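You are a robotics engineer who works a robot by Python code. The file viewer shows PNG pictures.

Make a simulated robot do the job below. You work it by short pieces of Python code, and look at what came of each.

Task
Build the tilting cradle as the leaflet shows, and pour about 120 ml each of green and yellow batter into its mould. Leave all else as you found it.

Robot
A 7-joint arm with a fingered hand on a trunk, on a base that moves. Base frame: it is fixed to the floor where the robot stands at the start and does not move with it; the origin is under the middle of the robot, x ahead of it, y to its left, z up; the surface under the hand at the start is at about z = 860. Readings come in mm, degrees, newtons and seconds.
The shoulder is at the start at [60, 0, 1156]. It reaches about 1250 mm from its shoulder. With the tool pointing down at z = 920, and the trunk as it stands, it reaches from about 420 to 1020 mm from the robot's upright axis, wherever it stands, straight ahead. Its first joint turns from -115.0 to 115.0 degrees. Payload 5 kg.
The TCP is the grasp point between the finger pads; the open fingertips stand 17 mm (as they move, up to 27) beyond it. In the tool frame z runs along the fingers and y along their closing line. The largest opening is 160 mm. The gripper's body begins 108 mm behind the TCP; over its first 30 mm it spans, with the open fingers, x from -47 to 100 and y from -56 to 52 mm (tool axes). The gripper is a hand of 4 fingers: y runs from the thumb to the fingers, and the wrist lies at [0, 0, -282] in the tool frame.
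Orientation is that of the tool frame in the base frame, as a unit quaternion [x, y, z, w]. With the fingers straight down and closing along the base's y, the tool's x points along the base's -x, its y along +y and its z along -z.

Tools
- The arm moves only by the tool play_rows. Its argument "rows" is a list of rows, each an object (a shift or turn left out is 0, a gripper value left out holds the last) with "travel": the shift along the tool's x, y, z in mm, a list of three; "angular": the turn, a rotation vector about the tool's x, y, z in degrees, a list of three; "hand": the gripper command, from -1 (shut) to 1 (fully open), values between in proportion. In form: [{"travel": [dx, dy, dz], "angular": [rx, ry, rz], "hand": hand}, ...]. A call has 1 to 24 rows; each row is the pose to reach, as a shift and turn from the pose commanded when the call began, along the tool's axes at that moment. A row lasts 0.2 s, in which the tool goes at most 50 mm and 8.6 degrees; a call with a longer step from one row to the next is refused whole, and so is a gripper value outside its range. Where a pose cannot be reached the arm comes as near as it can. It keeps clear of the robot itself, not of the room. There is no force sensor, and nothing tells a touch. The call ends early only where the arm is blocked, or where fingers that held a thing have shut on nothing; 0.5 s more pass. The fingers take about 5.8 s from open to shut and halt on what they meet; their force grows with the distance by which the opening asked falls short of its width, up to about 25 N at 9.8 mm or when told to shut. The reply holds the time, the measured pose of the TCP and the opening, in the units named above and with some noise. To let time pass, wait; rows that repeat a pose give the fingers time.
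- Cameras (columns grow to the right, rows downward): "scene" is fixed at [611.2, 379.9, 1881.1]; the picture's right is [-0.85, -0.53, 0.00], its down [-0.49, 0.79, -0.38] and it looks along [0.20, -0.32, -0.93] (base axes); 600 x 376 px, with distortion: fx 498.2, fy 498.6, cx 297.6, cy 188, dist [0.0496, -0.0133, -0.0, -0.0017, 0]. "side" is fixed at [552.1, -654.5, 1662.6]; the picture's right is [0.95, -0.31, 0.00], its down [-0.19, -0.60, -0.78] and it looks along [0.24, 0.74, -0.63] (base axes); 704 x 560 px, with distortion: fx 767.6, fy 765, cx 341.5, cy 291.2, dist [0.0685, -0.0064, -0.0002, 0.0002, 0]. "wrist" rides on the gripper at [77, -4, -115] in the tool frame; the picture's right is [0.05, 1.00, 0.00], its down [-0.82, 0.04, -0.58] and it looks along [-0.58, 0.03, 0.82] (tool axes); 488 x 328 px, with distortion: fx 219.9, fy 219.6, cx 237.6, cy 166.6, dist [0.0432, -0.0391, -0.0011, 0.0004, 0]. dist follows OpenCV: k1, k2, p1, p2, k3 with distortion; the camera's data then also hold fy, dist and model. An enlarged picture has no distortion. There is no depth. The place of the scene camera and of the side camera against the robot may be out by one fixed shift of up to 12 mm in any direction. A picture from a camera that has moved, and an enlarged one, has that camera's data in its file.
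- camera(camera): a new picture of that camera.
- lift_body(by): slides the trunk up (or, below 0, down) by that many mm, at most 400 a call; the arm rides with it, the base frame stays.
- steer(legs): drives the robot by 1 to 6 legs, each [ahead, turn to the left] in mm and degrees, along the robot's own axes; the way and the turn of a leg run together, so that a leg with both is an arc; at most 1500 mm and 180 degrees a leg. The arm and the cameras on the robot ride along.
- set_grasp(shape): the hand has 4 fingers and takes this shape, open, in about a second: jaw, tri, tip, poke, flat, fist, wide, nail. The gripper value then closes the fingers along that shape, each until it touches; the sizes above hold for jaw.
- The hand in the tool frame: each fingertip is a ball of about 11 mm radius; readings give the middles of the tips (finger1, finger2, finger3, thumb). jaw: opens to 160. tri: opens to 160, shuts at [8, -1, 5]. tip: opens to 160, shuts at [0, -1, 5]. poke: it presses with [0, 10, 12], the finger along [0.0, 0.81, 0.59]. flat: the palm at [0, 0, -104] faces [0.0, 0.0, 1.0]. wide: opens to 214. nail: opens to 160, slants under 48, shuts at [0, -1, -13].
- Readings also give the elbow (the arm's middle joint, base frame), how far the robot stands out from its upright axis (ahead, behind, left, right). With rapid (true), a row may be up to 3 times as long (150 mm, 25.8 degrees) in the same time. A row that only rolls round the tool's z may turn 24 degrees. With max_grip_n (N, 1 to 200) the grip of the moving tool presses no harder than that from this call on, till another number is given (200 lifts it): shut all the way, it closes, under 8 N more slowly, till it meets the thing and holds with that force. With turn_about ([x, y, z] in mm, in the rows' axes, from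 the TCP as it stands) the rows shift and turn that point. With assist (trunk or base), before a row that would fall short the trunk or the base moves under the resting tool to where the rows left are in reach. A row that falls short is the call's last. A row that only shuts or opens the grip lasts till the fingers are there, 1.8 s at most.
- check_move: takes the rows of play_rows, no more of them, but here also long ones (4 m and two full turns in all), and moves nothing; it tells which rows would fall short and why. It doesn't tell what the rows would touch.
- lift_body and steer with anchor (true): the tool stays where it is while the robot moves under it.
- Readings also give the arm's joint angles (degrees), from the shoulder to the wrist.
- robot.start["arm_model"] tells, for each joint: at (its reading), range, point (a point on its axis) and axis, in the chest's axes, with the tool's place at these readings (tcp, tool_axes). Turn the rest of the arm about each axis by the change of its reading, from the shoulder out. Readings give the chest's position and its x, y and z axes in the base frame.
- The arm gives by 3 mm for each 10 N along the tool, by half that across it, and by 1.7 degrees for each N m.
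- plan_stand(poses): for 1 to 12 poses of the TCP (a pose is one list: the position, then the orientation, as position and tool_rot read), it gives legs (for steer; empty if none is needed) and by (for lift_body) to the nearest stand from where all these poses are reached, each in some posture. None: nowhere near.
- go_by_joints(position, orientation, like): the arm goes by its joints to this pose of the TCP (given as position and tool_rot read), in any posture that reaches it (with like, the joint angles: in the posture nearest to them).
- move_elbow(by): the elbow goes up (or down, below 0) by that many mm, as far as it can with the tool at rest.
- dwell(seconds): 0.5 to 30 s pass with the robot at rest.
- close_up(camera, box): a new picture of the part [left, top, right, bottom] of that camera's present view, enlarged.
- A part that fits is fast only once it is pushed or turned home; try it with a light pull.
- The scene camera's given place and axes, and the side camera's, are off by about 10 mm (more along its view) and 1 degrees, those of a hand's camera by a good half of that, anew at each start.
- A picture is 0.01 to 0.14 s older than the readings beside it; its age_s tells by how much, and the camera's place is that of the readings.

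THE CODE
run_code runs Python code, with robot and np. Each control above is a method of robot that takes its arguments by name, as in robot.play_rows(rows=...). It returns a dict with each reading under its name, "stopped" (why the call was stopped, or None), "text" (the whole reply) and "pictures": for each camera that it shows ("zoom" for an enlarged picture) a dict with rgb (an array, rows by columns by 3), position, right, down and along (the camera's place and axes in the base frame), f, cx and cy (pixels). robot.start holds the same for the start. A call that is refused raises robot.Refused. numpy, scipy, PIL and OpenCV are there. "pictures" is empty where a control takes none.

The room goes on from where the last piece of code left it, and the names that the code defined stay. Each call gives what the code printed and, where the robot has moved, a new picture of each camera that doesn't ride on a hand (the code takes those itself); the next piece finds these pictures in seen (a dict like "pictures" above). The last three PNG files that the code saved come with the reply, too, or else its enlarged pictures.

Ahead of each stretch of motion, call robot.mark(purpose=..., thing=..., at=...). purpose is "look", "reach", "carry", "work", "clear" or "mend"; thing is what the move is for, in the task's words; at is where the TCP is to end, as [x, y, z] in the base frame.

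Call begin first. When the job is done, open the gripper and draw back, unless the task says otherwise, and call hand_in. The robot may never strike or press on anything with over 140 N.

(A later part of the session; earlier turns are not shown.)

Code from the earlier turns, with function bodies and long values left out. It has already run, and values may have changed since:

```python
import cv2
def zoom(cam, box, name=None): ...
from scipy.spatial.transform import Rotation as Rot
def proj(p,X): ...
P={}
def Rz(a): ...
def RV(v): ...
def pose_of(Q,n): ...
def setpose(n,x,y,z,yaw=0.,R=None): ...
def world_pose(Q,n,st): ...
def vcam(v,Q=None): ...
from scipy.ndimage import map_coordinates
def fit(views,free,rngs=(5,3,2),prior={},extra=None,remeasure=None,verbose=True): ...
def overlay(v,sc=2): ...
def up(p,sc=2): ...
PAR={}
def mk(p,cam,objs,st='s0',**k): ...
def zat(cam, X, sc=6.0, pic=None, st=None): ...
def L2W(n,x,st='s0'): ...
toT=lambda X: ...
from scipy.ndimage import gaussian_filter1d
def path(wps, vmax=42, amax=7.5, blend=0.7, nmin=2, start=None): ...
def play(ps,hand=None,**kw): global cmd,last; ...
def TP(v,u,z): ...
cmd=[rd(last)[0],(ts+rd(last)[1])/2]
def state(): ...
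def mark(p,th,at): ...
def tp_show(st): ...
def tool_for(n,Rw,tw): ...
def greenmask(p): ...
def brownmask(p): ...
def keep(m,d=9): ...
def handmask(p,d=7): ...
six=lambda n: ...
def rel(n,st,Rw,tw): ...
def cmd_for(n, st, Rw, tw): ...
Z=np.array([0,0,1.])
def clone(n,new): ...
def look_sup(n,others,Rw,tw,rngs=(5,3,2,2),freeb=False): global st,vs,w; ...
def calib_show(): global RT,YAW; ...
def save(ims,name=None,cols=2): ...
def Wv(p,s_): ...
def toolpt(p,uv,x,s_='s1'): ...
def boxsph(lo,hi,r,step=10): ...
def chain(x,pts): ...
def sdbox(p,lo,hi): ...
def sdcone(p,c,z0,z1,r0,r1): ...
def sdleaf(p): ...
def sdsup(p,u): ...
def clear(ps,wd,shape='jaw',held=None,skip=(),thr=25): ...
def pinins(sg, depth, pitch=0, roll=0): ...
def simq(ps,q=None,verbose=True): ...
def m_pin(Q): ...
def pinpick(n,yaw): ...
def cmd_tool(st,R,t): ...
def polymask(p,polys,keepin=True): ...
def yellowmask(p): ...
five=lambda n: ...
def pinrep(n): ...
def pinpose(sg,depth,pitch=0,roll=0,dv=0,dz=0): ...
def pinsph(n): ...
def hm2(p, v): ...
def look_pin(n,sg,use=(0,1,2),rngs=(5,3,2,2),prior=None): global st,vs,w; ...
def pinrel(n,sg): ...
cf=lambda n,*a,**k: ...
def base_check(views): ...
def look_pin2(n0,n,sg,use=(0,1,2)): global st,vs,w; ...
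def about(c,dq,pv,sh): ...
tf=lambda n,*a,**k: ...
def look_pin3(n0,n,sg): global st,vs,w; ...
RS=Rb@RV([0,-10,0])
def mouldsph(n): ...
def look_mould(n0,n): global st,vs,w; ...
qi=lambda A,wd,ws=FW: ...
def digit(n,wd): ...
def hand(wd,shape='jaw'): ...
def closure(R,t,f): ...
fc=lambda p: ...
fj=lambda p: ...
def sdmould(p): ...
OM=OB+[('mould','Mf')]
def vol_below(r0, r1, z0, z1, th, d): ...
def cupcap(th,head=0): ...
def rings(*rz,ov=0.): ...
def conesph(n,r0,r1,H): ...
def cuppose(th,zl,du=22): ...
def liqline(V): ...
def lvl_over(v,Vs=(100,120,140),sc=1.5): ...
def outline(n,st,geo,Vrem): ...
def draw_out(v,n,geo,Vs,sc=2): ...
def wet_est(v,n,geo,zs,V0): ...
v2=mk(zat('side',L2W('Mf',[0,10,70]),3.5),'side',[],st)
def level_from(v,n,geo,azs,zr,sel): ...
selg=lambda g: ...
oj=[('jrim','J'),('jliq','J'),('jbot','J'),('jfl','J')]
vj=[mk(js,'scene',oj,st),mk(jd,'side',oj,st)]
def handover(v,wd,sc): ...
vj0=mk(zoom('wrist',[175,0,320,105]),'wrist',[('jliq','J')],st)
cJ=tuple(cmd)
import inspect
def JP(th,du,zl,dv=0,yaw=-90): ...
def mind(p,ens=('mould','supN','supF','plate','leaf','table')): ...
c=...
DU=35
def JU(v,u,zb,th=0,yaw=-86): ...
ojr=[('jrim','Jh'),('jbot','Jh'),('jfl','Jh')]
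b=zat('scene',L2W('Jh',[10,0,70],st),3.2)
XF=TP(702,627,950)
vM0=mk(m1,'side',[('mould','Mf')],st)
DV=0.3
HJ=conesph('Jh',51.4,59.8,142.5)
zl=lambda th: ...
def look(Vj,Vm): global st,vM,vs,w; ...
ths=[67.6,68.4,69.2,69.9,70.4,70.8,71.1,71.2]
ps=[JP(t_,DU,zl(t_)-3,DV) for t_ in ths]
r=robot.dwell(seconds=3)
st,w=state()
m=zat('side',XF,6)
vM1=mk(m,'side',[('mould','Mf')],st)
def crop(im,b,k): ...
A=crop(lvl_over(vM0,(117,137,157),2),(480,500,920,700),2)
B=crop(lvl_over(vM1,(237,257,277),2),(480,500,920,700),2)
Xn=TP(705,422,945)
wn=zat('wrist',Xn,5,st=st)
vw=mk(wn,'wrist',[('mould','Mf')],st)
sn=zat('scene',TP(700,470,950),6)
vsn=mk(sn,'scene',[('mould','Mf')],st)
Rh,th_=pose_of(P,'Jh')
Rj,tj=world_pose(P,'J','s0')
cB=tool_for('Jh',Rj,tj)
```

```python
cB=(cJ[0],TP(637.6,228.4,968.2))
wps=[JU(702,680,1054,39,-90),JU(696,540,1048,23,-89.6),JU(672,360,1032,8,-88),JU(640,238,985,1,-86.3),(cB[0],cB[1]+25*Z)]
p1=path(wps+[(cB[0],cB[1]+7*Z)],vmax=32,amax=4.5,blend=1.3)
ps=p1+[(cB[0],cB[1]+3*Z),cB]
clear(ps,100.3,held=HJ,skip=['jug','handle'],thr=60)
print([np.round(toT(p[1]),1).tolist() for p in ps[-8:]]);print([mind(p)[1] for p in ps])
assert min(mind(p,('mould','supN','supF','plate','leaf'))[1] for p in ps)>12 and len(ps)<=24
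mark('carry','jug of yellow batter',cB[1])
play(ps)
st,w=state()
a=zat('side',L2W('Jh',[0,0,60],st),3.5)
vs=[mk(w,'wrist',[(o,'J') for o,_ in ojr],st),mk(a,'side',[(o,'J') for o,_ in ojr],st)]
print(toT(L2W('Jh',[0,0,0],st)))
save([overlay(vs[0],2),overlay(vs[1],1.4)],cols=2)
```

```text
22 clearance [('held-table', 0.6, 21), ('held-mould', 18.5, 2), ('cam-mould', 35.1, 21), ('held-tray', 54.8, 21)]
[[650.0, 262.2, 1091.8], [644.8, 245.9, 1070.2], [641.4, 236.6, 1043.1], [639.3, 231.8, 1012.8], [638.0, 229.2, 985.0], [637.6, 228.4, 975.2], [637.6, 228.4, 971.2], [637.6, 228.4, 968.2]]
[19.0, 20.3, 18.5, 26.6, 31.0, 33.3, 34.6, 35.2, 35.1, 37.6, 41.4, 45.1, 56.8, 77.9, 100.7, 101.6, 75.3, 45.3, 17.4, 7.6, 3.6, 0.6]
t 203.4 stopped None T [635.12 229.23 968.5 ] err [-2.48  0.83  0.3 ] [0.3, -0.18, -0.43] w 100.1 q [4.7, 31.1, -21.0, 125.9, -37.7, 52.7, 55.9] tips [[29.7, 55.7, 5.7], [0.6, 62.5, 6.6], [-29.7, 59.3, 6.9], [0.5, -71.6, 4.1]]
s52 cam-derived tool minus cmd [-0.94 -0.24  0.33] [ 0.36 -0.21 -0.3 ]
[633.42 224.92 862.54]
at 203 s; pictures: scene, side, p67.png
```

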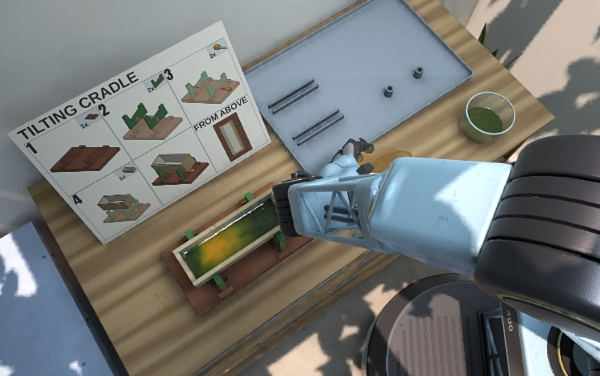

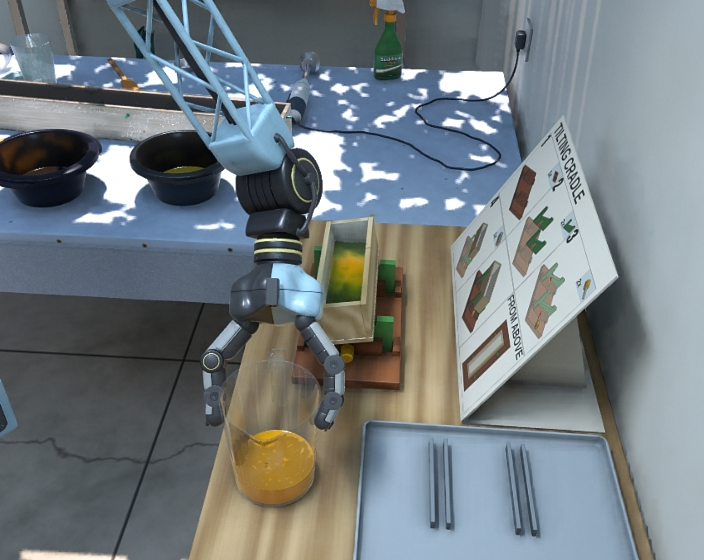

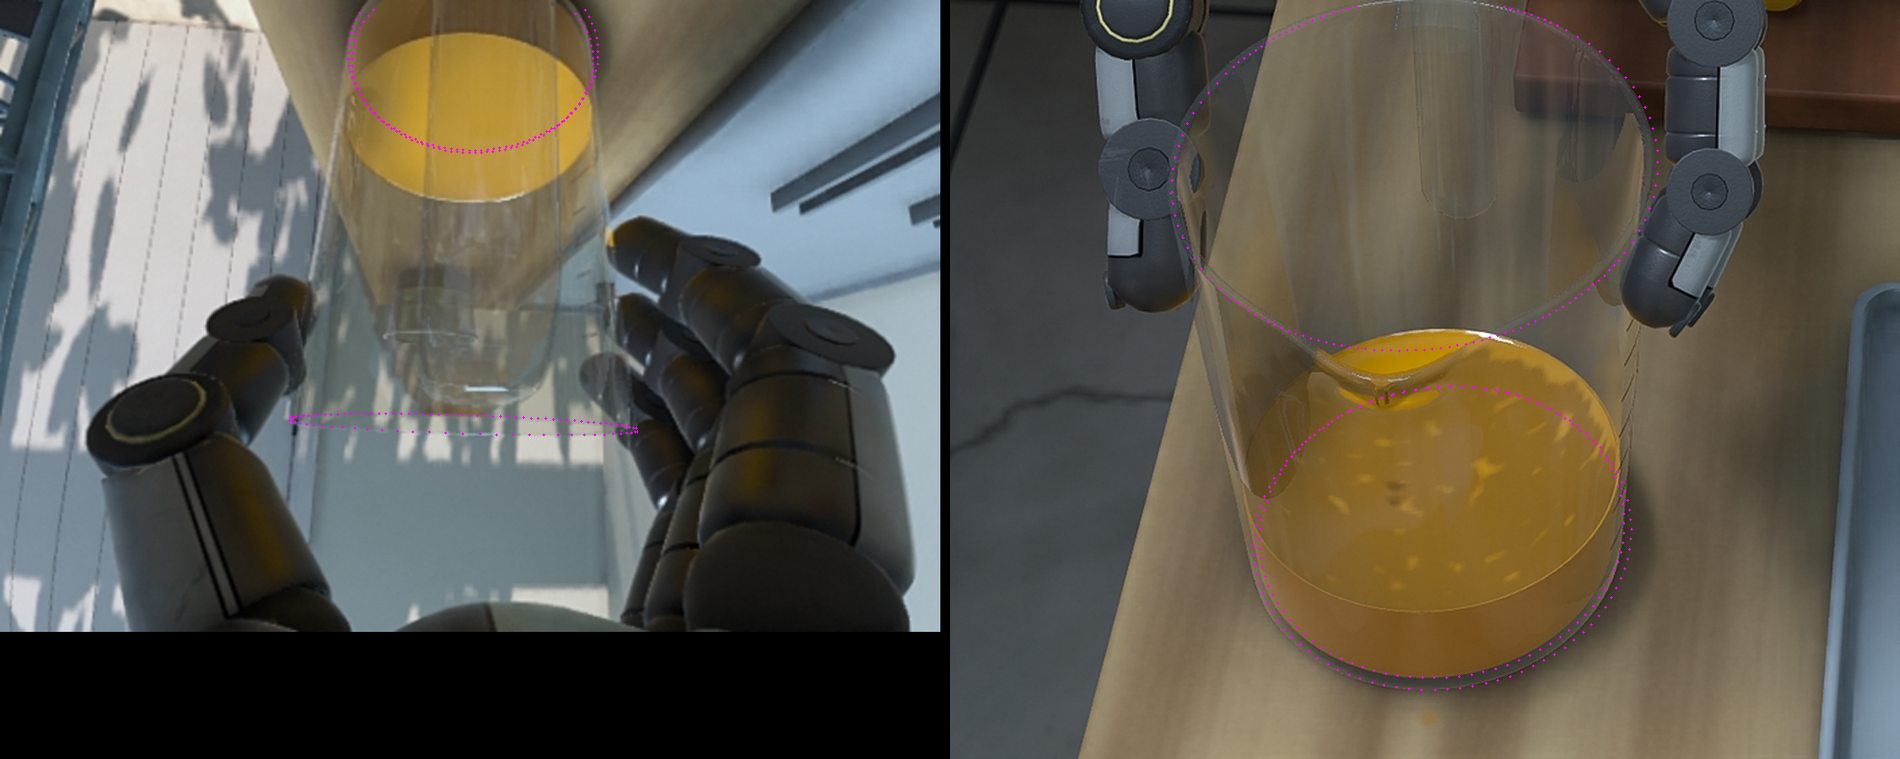

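```python
R0,t0=cmd
pB=(R0,t0-R0[:,2]*55+10*Z)
pE=(R0,t0-R0[:,2]*75+95*Z)
ps=[(R0,t0-0.5*Z)]*3+path([pB,pE],vmax=25,start=(R0,t0-0.5*Z))
wd=[108,116,124]+list(np.minimum(145,129+5*np.arange(len(ps)-3)))
clear(ps,wd,thr=30)
print([np.round(toT(p[1])).tolist() for p in ps])
a=zoom('scene',[120,250,240,325]);b=zat('side',TP(634,170,862),6);c=zat('side',TP(690,690,862),5)
save([up(a,1.6),up(b,1.3),up(c,1.3)],cols=2)
```

```text
Traceback (most recent call last):
  File "code97", line 6, in <module>
    clear(ps,wd,thr=30)
    ~~~~~^^^^^^^^^^^^^^
  File "code36", line 44, in clear
    d=(f(p)-A[:,3]).min()
       ~^^^
  File "code66", line 4, in sdmould
    R,t=pose_of(P,'Mf');q=(frT(p)-t)@R
        ~~~~~~~^^^^^^^^
AttributeError: 'numpy.ndarray' object has no attribute 'get'
at 203 s; pictures: none, as the robot has not moved
```

```python
import gc,linecache
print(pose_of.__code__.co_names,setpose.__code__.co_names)
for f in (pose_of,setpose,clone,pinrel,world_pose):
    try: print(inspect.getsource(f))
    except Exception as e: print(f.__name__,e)
cands=[o for o in gc.get_objects() if isinstance(o,dict) and 'Mf' in o and 'Jh' in o]
print([(len(o),type(o['Mf'])) for o in cands])
print(PAR);print(OM)
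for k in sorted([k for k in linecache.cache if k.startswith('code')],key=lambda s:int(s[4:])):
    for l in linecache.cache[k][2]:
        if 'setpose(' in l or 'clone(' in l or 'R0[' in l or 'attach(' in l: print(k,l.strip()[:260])
```

```text
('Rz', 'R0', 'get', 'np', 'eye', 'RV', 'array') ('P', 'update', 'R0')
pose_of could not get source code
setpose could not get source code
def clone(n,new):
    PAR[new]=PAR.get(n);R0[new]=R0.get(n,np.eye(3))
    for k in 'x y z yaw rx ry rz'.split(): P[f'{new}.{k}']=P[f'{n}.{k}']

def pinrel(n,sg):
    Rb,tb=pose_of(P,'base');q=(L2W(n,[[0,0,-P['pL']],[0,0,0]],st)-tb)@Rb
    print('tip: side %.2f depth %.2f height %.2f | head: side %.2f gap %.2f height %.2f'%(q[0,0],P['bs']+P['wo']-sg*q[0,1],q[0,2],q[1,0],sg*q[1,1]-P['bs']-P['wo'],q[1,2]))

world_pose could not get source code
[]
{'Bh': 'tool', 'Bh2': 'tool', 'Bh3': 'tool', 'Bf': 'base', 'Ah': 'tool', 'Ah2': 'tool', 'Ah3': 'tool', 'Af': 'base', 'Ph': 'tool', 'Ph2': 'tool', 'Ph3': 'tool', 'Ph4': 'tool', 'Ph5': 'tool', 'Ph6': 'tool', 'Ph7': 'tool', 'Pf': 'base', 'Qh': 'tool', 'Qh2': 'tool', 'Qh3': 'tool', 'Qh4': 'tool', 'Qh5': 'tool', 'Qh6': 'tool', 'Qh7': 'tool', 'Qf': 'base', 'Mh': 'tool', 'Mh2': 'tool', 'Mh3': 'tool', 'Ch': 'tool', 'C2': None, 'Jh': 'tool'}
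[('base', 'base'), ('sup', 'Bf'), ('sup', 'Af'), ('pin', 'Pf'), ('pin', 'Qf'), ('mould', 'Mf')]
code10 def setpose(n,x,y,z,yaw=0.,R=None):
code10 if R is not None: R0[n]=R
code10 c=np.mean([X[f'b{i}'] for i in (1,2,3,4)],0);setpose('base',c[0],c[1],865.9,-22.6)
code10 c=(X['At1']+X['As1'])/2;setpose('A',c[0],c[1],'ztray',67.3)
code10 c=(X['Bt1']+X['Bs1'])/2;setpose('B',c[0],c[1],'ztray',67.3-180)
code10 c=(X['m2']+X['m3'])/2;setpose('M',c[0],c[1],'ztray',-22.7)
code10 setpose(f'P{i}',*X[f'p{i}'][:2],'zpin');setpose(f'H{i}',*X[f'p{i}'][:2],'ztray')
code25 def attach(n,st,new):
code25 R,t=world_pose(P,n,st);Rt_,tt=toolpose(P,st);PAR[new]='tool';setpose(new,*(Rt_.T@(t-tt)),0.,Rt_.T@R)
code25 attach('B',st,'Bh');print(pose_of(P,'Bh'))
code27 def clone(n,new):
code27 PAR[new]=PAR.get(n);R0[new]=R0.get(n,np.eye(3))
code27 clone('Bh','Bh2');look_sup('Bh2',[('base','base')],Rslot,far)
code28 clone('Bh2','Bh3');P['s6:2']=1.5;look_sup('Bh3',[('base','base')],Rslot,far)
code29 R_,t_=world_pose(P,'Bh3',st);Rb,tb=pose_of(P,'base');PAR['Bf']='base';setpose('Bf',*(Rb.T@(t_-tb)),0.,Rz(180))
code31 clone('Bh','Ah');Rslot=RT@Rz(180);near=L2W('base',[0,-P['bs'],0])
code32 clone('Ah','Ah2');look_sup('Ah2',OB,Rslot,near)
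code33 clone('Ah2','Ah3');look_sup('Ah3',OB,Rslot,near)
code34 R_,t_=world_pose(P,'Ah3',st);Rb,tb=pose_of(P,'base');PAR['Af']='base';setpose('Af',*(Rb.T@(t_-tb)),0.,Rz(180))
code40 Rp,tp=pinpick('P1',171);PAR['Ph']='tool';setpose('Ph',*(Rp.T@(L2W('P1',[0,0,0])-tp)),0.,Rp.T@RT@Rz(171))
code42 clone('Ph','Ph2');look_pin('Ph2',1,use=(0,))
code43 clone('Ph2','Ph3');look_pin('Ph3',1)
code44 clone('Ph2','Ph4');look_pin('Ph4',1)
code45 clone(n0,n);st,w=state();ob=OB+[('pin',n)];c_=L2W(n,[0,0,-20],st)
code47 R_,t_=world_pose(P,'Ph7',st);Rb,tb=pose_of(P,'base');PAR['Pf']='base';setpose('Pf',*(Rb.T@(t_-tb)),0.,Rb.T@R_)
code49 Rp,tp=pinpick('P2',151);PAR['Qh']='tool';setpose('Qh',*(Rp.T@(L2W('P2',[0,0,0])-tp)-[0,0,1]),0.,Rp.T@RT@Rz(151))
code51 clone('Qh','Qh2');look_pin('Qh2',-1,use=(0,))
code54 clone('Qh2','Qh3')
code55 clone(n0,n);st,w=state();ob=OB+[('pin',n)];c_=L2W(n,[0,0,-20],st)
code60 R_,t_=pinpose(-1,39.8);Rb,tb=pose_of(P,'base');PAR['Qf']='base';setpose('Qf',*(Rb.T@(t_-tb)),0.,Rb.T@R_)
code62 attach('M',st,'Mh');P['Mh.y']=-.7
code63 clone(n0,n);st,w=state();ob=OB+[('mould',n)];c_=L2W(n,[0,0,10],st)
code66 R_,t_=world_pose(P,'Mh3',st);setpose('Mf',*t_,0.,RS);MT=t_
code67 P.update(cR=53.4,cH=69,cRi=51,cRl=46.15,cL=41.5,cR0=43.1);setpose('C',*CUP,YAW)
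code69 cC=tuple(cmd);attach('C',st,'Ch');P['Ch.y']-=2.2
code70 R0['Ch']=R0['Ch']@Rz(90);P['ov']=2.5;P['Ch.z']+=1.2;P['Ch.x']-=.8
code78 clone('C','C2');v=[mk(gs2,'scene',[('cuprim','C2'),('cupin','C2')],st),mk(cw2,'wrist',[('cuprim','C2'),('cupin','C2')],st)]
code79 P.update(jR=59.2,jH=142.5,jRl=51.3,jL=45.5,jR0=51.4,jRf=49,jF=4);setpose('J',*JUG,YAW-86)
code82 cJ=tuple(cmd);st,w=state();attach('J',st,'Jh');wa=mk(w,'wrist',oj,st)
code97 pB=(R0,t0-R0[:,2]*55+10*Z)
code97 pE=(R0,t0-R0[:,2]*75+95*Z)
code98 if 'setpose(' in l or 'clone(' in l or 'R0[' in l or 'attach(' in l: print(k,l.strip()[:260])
at 203 s; pictures: none, as the robot has not moved
```

```python
R0={'Bf':Rz(180),'Af':Rz(180),'Mf':RS}
R0['Jh']=Rh@RV([0,P['Jh.ry'],0]).T
Rb,tb=pose_of(P,'base')
R0['Qf']=Rb.T@pinpose(-1,39.8)[0];R0['Pf']=Rb.T@pinpose(1,39.8)[0]
print(np.round(toT(L2W('Mf',liqline(122))),1));print(pose_of(P,'Jh')[0]-Rh);pinrel('Pf',1);pinrel('Qf',-1)
Ra,ta=cmd
pB=(Ra,ta-Ra[:,2]*55+10*Z)
pE=(Ra,ta-Ra[:,2]*75+95*Z)
ps=[(Ra,ta-0.5*Z)]*3+path([pB,pE],vmax=25,start=(Ra,ta-0.5*Z))
wd=[108,116,124]+list(np.minimum(145,129+5*np.arange(len(ps)-3)))
clear(ps,wd,thr=30)
print([np.round(toT(p[1])).tolist() for p in ps])
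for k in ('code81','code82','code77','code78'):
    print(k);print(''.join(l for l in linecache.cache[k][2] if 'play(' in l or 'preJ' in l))
a=zoom('scene',[120,250,240,325]);b=zat('side',TP(634,170,862),6);c=zat('side',TP(690,690,862),5)
save([up(a,1.6),up(b,1.3),up(c,1.3)],cols=2)
```

```text
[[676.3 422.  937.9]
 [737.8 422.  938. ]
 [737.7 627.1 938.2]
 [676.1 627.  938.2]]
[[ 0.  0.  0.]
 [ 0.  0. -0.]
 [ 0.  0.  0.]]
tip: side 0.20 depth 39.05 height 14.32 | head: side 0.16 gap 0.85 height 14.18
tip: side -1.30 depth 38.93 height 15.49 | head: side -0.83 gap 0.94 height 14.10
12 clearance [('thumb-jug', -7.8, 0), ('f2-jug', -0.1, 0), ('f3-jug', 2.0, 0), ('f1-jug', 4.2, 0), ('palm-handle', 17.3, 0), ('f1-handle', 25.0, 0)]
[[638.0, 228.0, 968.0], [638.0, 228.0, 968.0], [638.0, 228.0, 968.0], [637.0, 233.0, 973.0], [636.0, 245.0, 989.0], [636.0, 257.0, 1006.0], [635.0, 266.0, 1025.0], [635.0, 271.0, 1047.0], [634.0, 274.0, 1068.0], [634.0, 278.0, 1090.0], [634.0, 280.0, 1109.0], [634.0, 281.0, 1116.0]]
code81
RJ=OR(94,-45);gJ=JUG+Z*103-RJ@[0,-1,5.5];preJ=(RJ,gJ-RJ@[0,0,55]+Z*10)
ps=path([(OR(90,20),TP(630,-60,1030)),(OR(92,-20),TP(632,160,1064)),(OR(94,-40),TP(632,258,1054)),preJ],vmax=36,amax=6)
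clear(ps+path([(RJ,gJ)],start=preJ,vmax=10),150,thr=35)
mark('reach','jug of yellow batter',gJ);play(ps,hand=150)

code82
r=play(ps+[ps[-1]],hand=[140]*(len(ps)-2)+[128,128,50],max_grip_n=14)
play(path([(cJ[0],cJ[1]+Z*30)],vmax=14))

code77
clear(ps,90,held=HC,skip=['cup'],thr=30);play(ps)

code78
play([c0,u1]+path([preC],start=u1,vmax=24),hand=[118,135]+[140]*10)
at 203 s; pictures: p68.png
```

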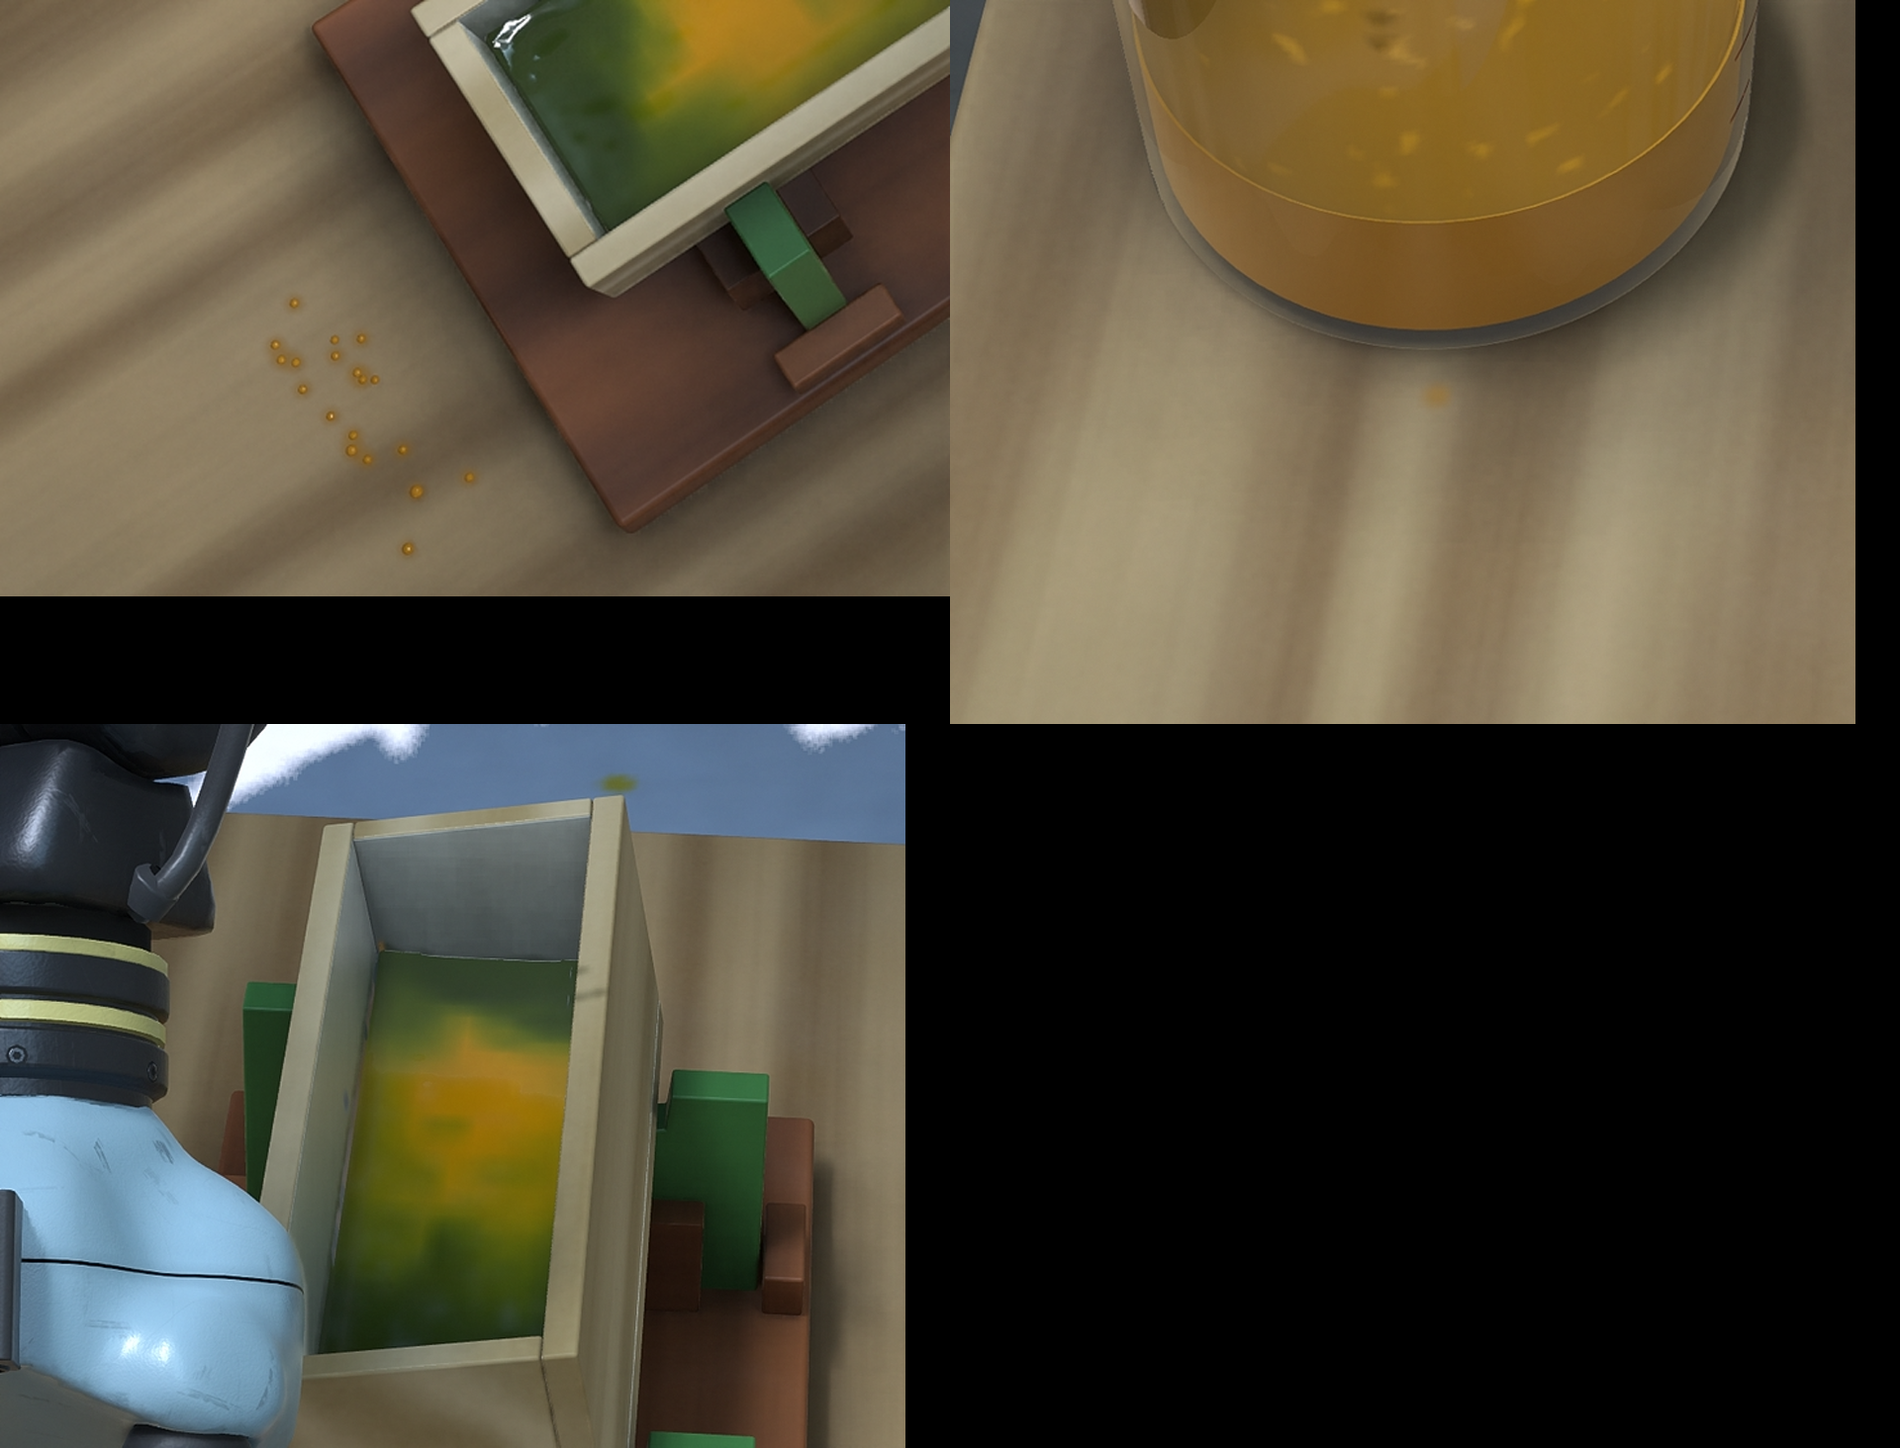

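```python
ps=[(Ra,ta)]+path([pB,pE],vmax=22,blend=.6)
wd=[128]+list(np.minimum(150,133+5*np.arange(len(ps)-1)))
clear(ps,wd,thr=30)
mark('clear','jug of yellow batter',pE[1])
play(ps,hand=[128]+[150]*(len(ps)-1))
st,w=state()
clone('J','J2');oj2=[(o,'J2') for o,_ in oj]
print([(v['cam'],v['st']) for v in vj],[(v['cam'],v['st']) for v in vj0])
a=zat('side',L2W('J',[0,0,60]),3.5);b=zat('side',L2W('J',[0,0,25]),6);c=zat('scene',L2W('J',[0,0,60]),5)
print(P['jL'],P['jRl']);jL0,jRl0=P['jL'],P['jRl'];P['jL']=30;P['jRl']=50.3
v2=[mk(a,'side',oj2,st),mk(b,'side',oj2,st),mk(w,'wrist',oj2,st)]
fit(v2[:2],['J2.x','J2.y','jL','jRl'],rngs=(10,6,3,2))
print(toT(L2W('J2',[0,0,0])))
save([overlay(v,1.4) for v in v2]+[up(c,1.4)],cols=2)
```

```text
10 clearance [('thumb-jug', 1.3, 0), ('f3-jug', 9.4, 0), ('f2-jug', 9.8, 0), ('f1-jug', 13.7, 0), ('palm-handle', 17.8, 0), ('f1-handle', 25.5, 0)]
t 207.1 stopped None T [ 633.52  280.79 1116.  ] err [-0.38 -0.51 -0.23] [0.05, 0.07, -0.12] w 149.4 q [0.3, 18.6, -20.2, 118.7, -33.7, 72.0, 47.8] tips [[30.6, 85.5, 6.1], [0.1, 85.9, 6.2], [-30.5, 85.8, 6.0], [0.0, -87.9, 4.3]]
s53 cam-derived tool minus cmd [-0.46 -2.06 -0.27] [ 0.02  0.13 -0.24]
Traceback (most recent call last):
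  File "code100", line 8, in <module>
    print([(v['cam'],v['st']) for v in vj],[(v['cam'],v['st']) for v in vj0])
                                             ~^^^^^^^
TypeError: string indices must be integers, not 'str'
at 207 s; pictures: scene, side
```

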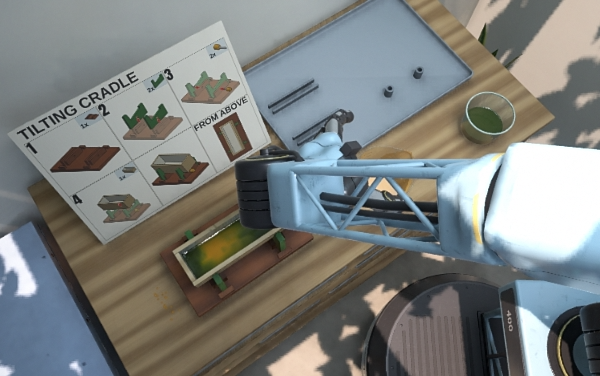

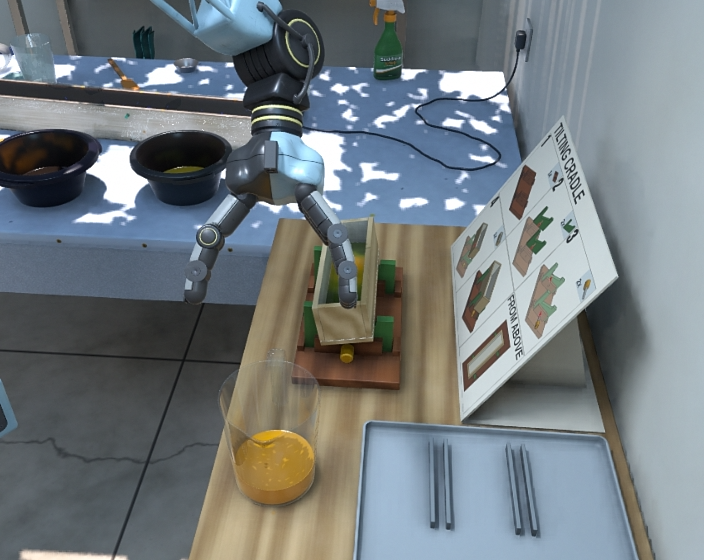

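```python
print([(v['cam'],v['st']) for v in vj],vj0['cam'])
a=zat('side',L2W('J',[0,0,60]),3.5);b=zat('side',L2W('J',[0,0,25]),6);c=zat('wrist',L2W('J',[0,0,50]),2.2,st=st)
print(P['jL'],P['jRl']);jL0,jRl0=P['jL'],P['jRl'];P['jL']=30;P['jRl']=50.3
v2=[mk(a,'side',oj2,st),mk(b,'side',oj2,st),mk(c,'wrist',oj2,st)]
fit(v2[:2],['J2.x','J2.y','jL','jRl'],rngs=(10,6,3,2))
print(toT(L2W('J2',[0,0,0])))
h=jL0-P['jL'];print(h,np.pi*h*(jRl0**2+jRl0*P['jRl']+P['jRl']**2)/3000)
save([overlay(v,1.4) for v in v2]+[up(vj0['p'],1.4)],cols=2)
save([up(c,3)],cols=1)
```

```text
[('scene', 's40'), ('side', 's40')] wrist
46.24441708009321 51.31454065491168
views [(241, 0.79), (233, 0.61)]
J2.x=670.35(0.07); J2.y=-36.75(0.06); jL=29.34(0.16); jRl=48.88(0.09)
[632.72 224.48 862.  ]
16.905615115013944 133.3317791836066
at 207 s; pictures: p69.png, p70.png
```

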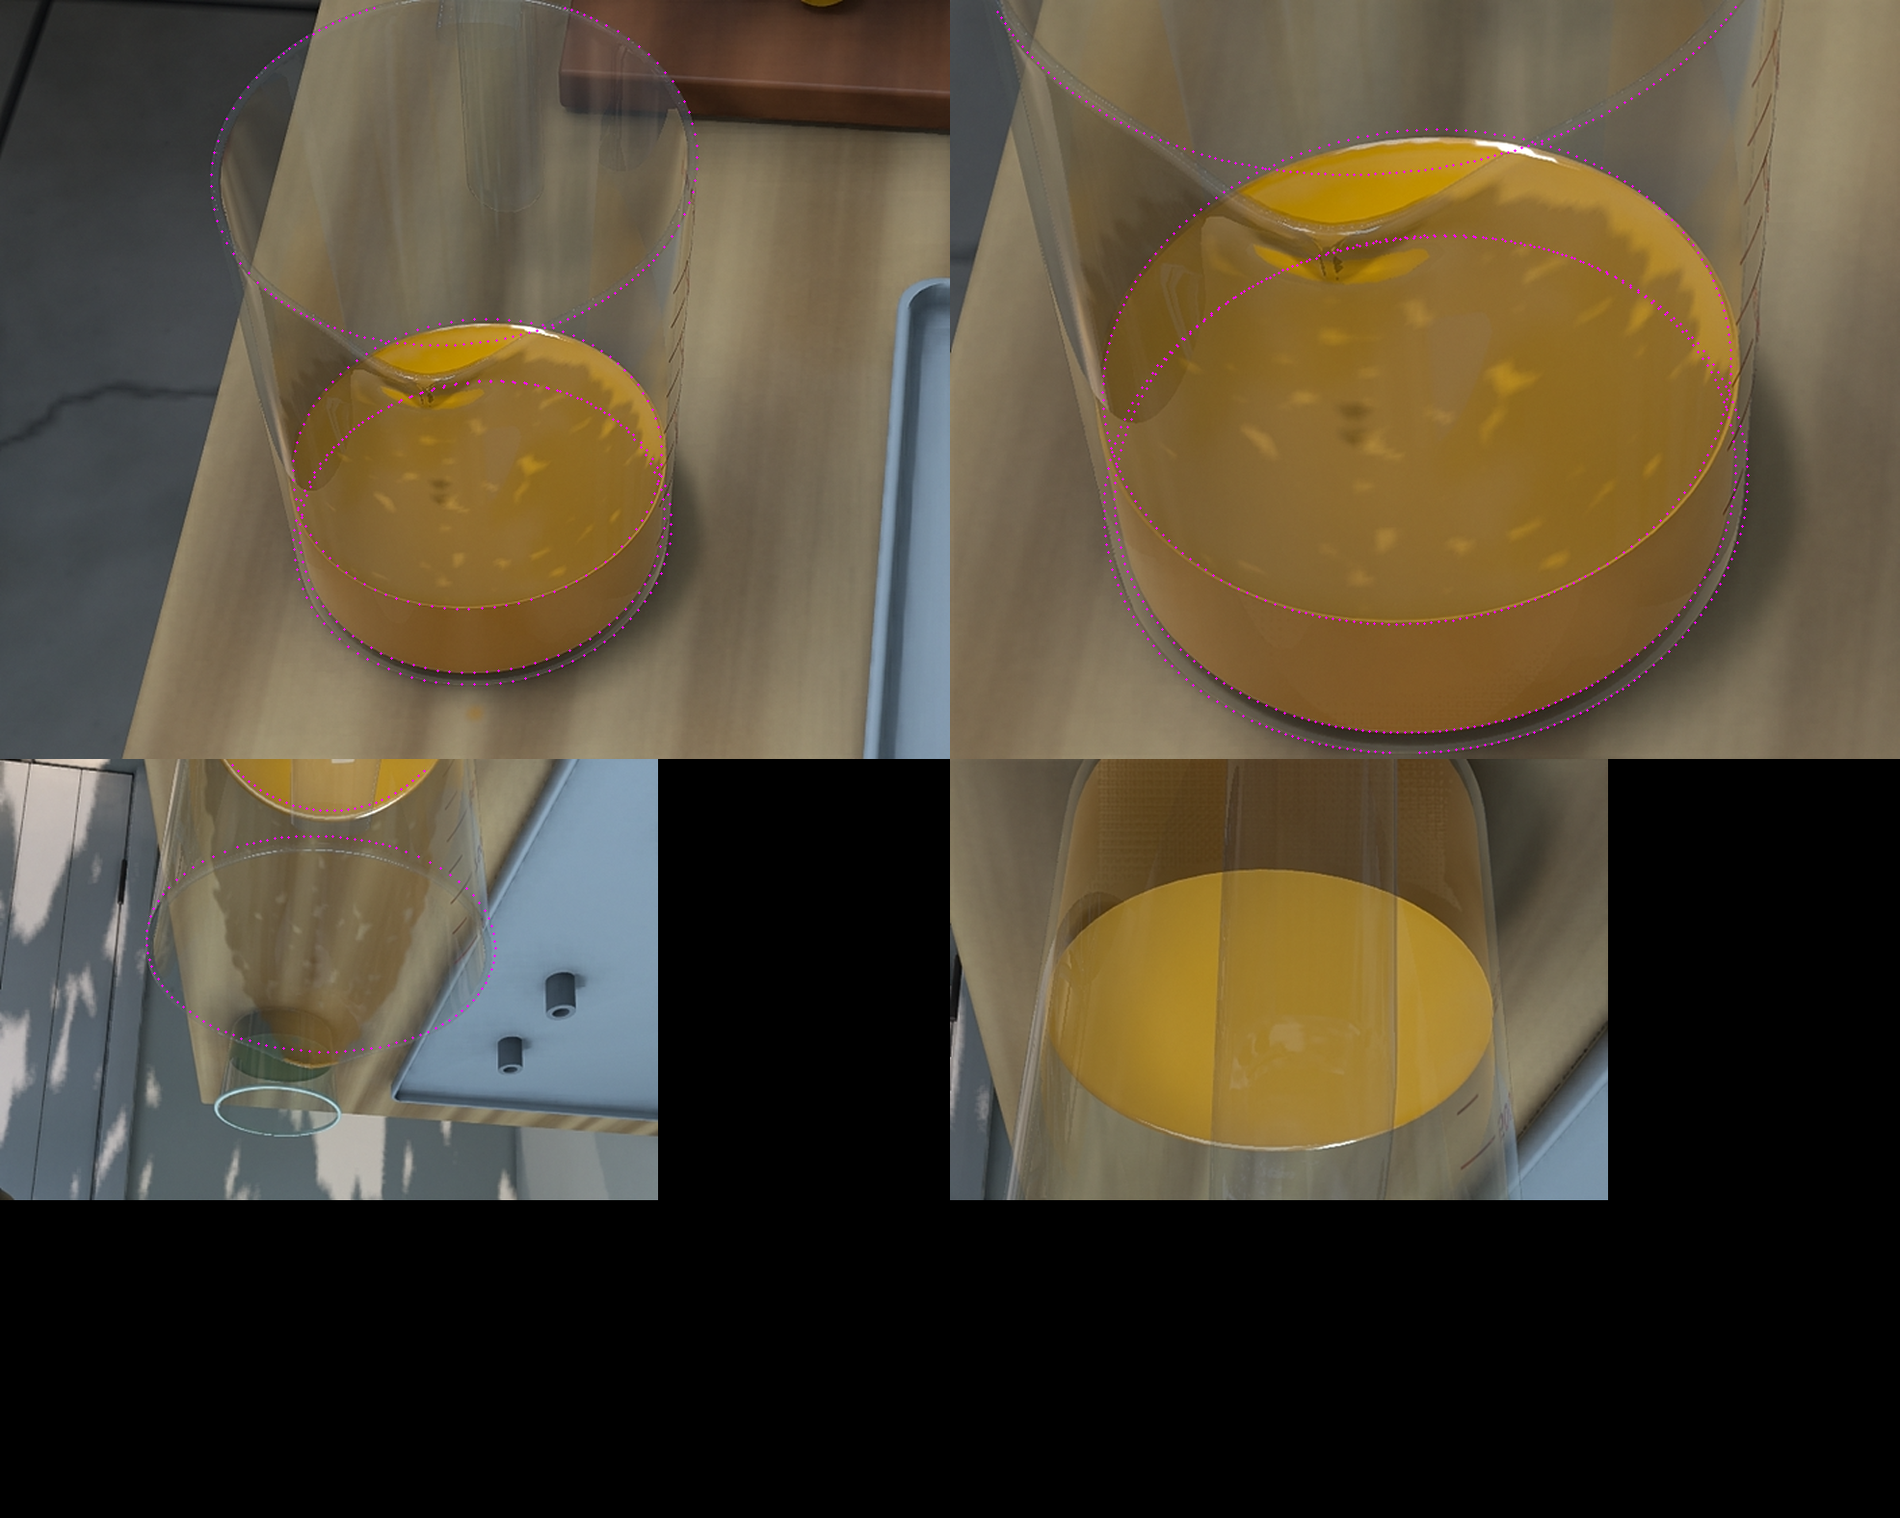

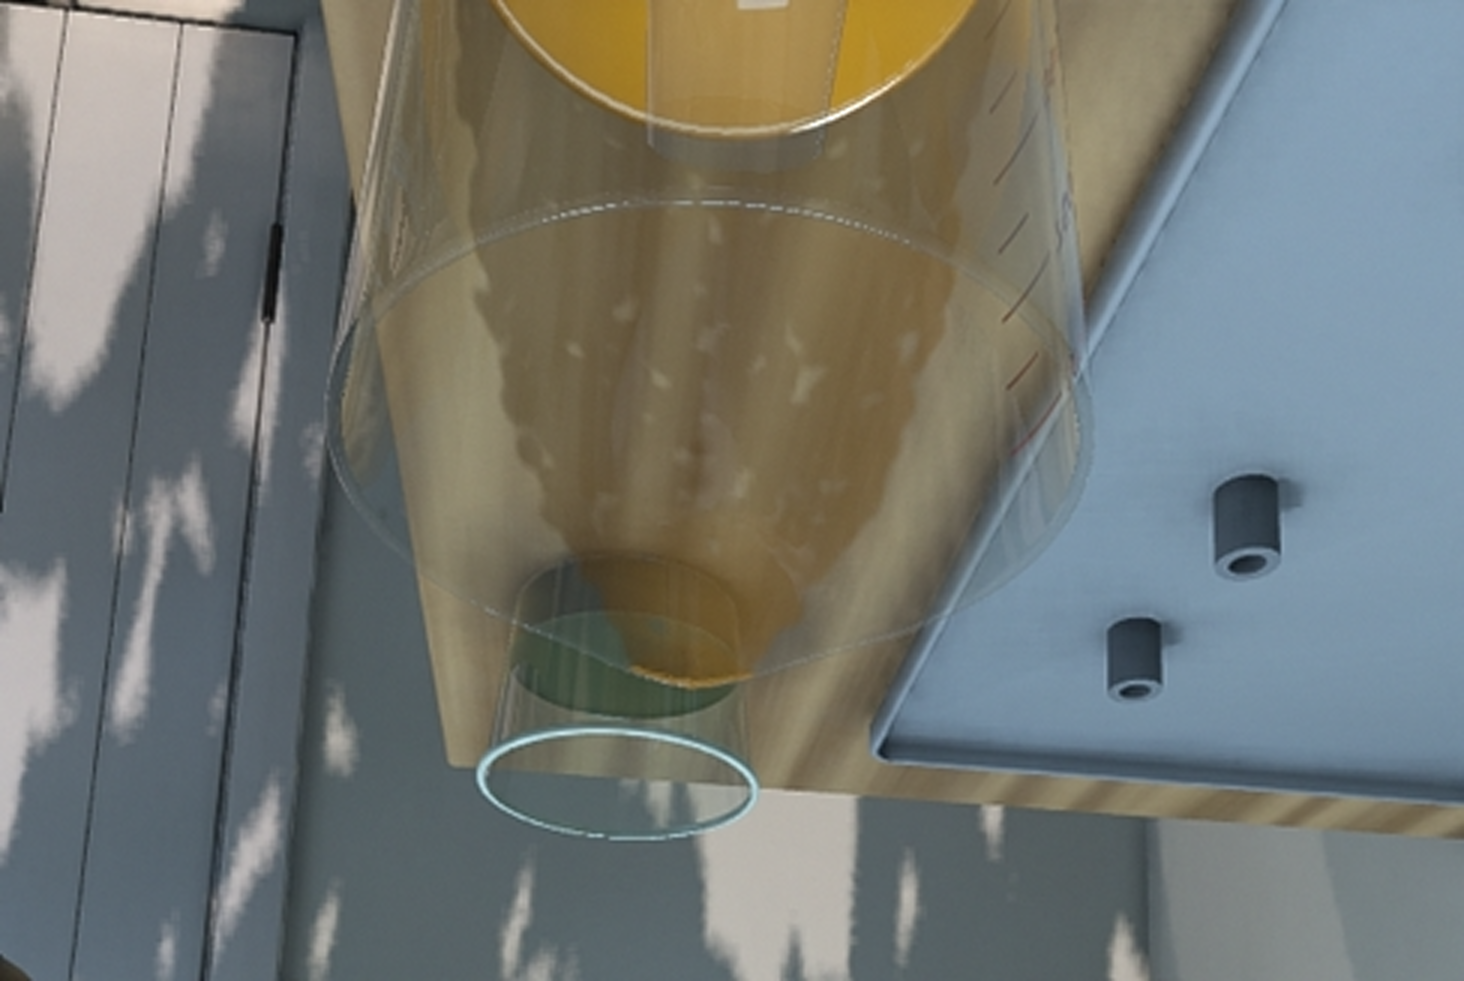

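```python
def edge_pts(v,n,L,Rr,azs,mode):
    c=vcam(v);out=[]
    for az in azs:
        z=np.arange(L-6,L+6,.05);X=L2W(n,np.c_[np.full(len(z),Rr*np.cos(np.radians(az))),np.full(len(z),Rr*np.sin(np.radians(az))),z],v['st']);q=proj(c,X)
        g=np.stack([map_coordinates(v['p']['rgb'][...,k].astype(float),[q[:,1],q[:,0]],order=1) for k in range(3)],1)
        f=gaussian_filter1d(g[:,0] if mode=='back' else g[:,1],4,order=1)
        out.append(z[np.argmin(f)] if mode=='back' else z[np.argmax(f)])
    return np.round(out,1)
rr=lambda L:51.31+(L-46.24)*(57.3-48.6)/139
for nm,v,n,L in [('before',vj[1],'J',46.2),('after',v2[0],'J2',29.5),('after6',v2[1],'J2',29.5)]:
    f=edge_pts(v,n,L,rr(L),range(-20,41,10),'front');bk=edge_pts(v,n,L,rr(L),range(165,211,7),'back')
    print(nm,f,bk,(np.median(f)+np.median(bk))/2)
P['jL']=29.5;P['jRl']=rr(29.5)
s1=zat('side',L2W('Qf',[0,0,0]),6);s2=zat('side',TP(705,500,920),3)
c1=zat('scene',L2W('Pf',[0,0,0]),6);c2=zat('scene',TP(705,540,920),3.2)
vf=[mk(s1,'side',OM,st),mk(s2,'side',OM,st),mk(c1,'scene',OM,st),mk(c2,'scene',OM,st)]
save([overlay(v,1.4) for v in vf],cols=2)
save([up(v['p'],1.4) for v in vf],cols=2)
l1=zoom('scene',[5,15,280,250]);l2=zoom('side',[440,110,630,425])
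save([up(l1,2.2),up(l2,1.6)],cols=2)
```

```text
before [46.5 46.6 46.6 46.4 46.3 46.4 46.3] [46.  46.1 46.5 46.6 46.2 45.9 45.7] 46.25
after [31.2 31.5 31.6 31.4 31.2 31.3 31.1] [25.8 26.  25.9 26.1 26.1 25.8 26.2] 28.65
after6 [31.4 31.6 31.5 31.5 31.4 31.2 31. ] [25.9 25.8 26.  25.9 25.9 26.  26.2] 28.65
at 207 s; pictures: p71.png, p72.png, p73.png
```

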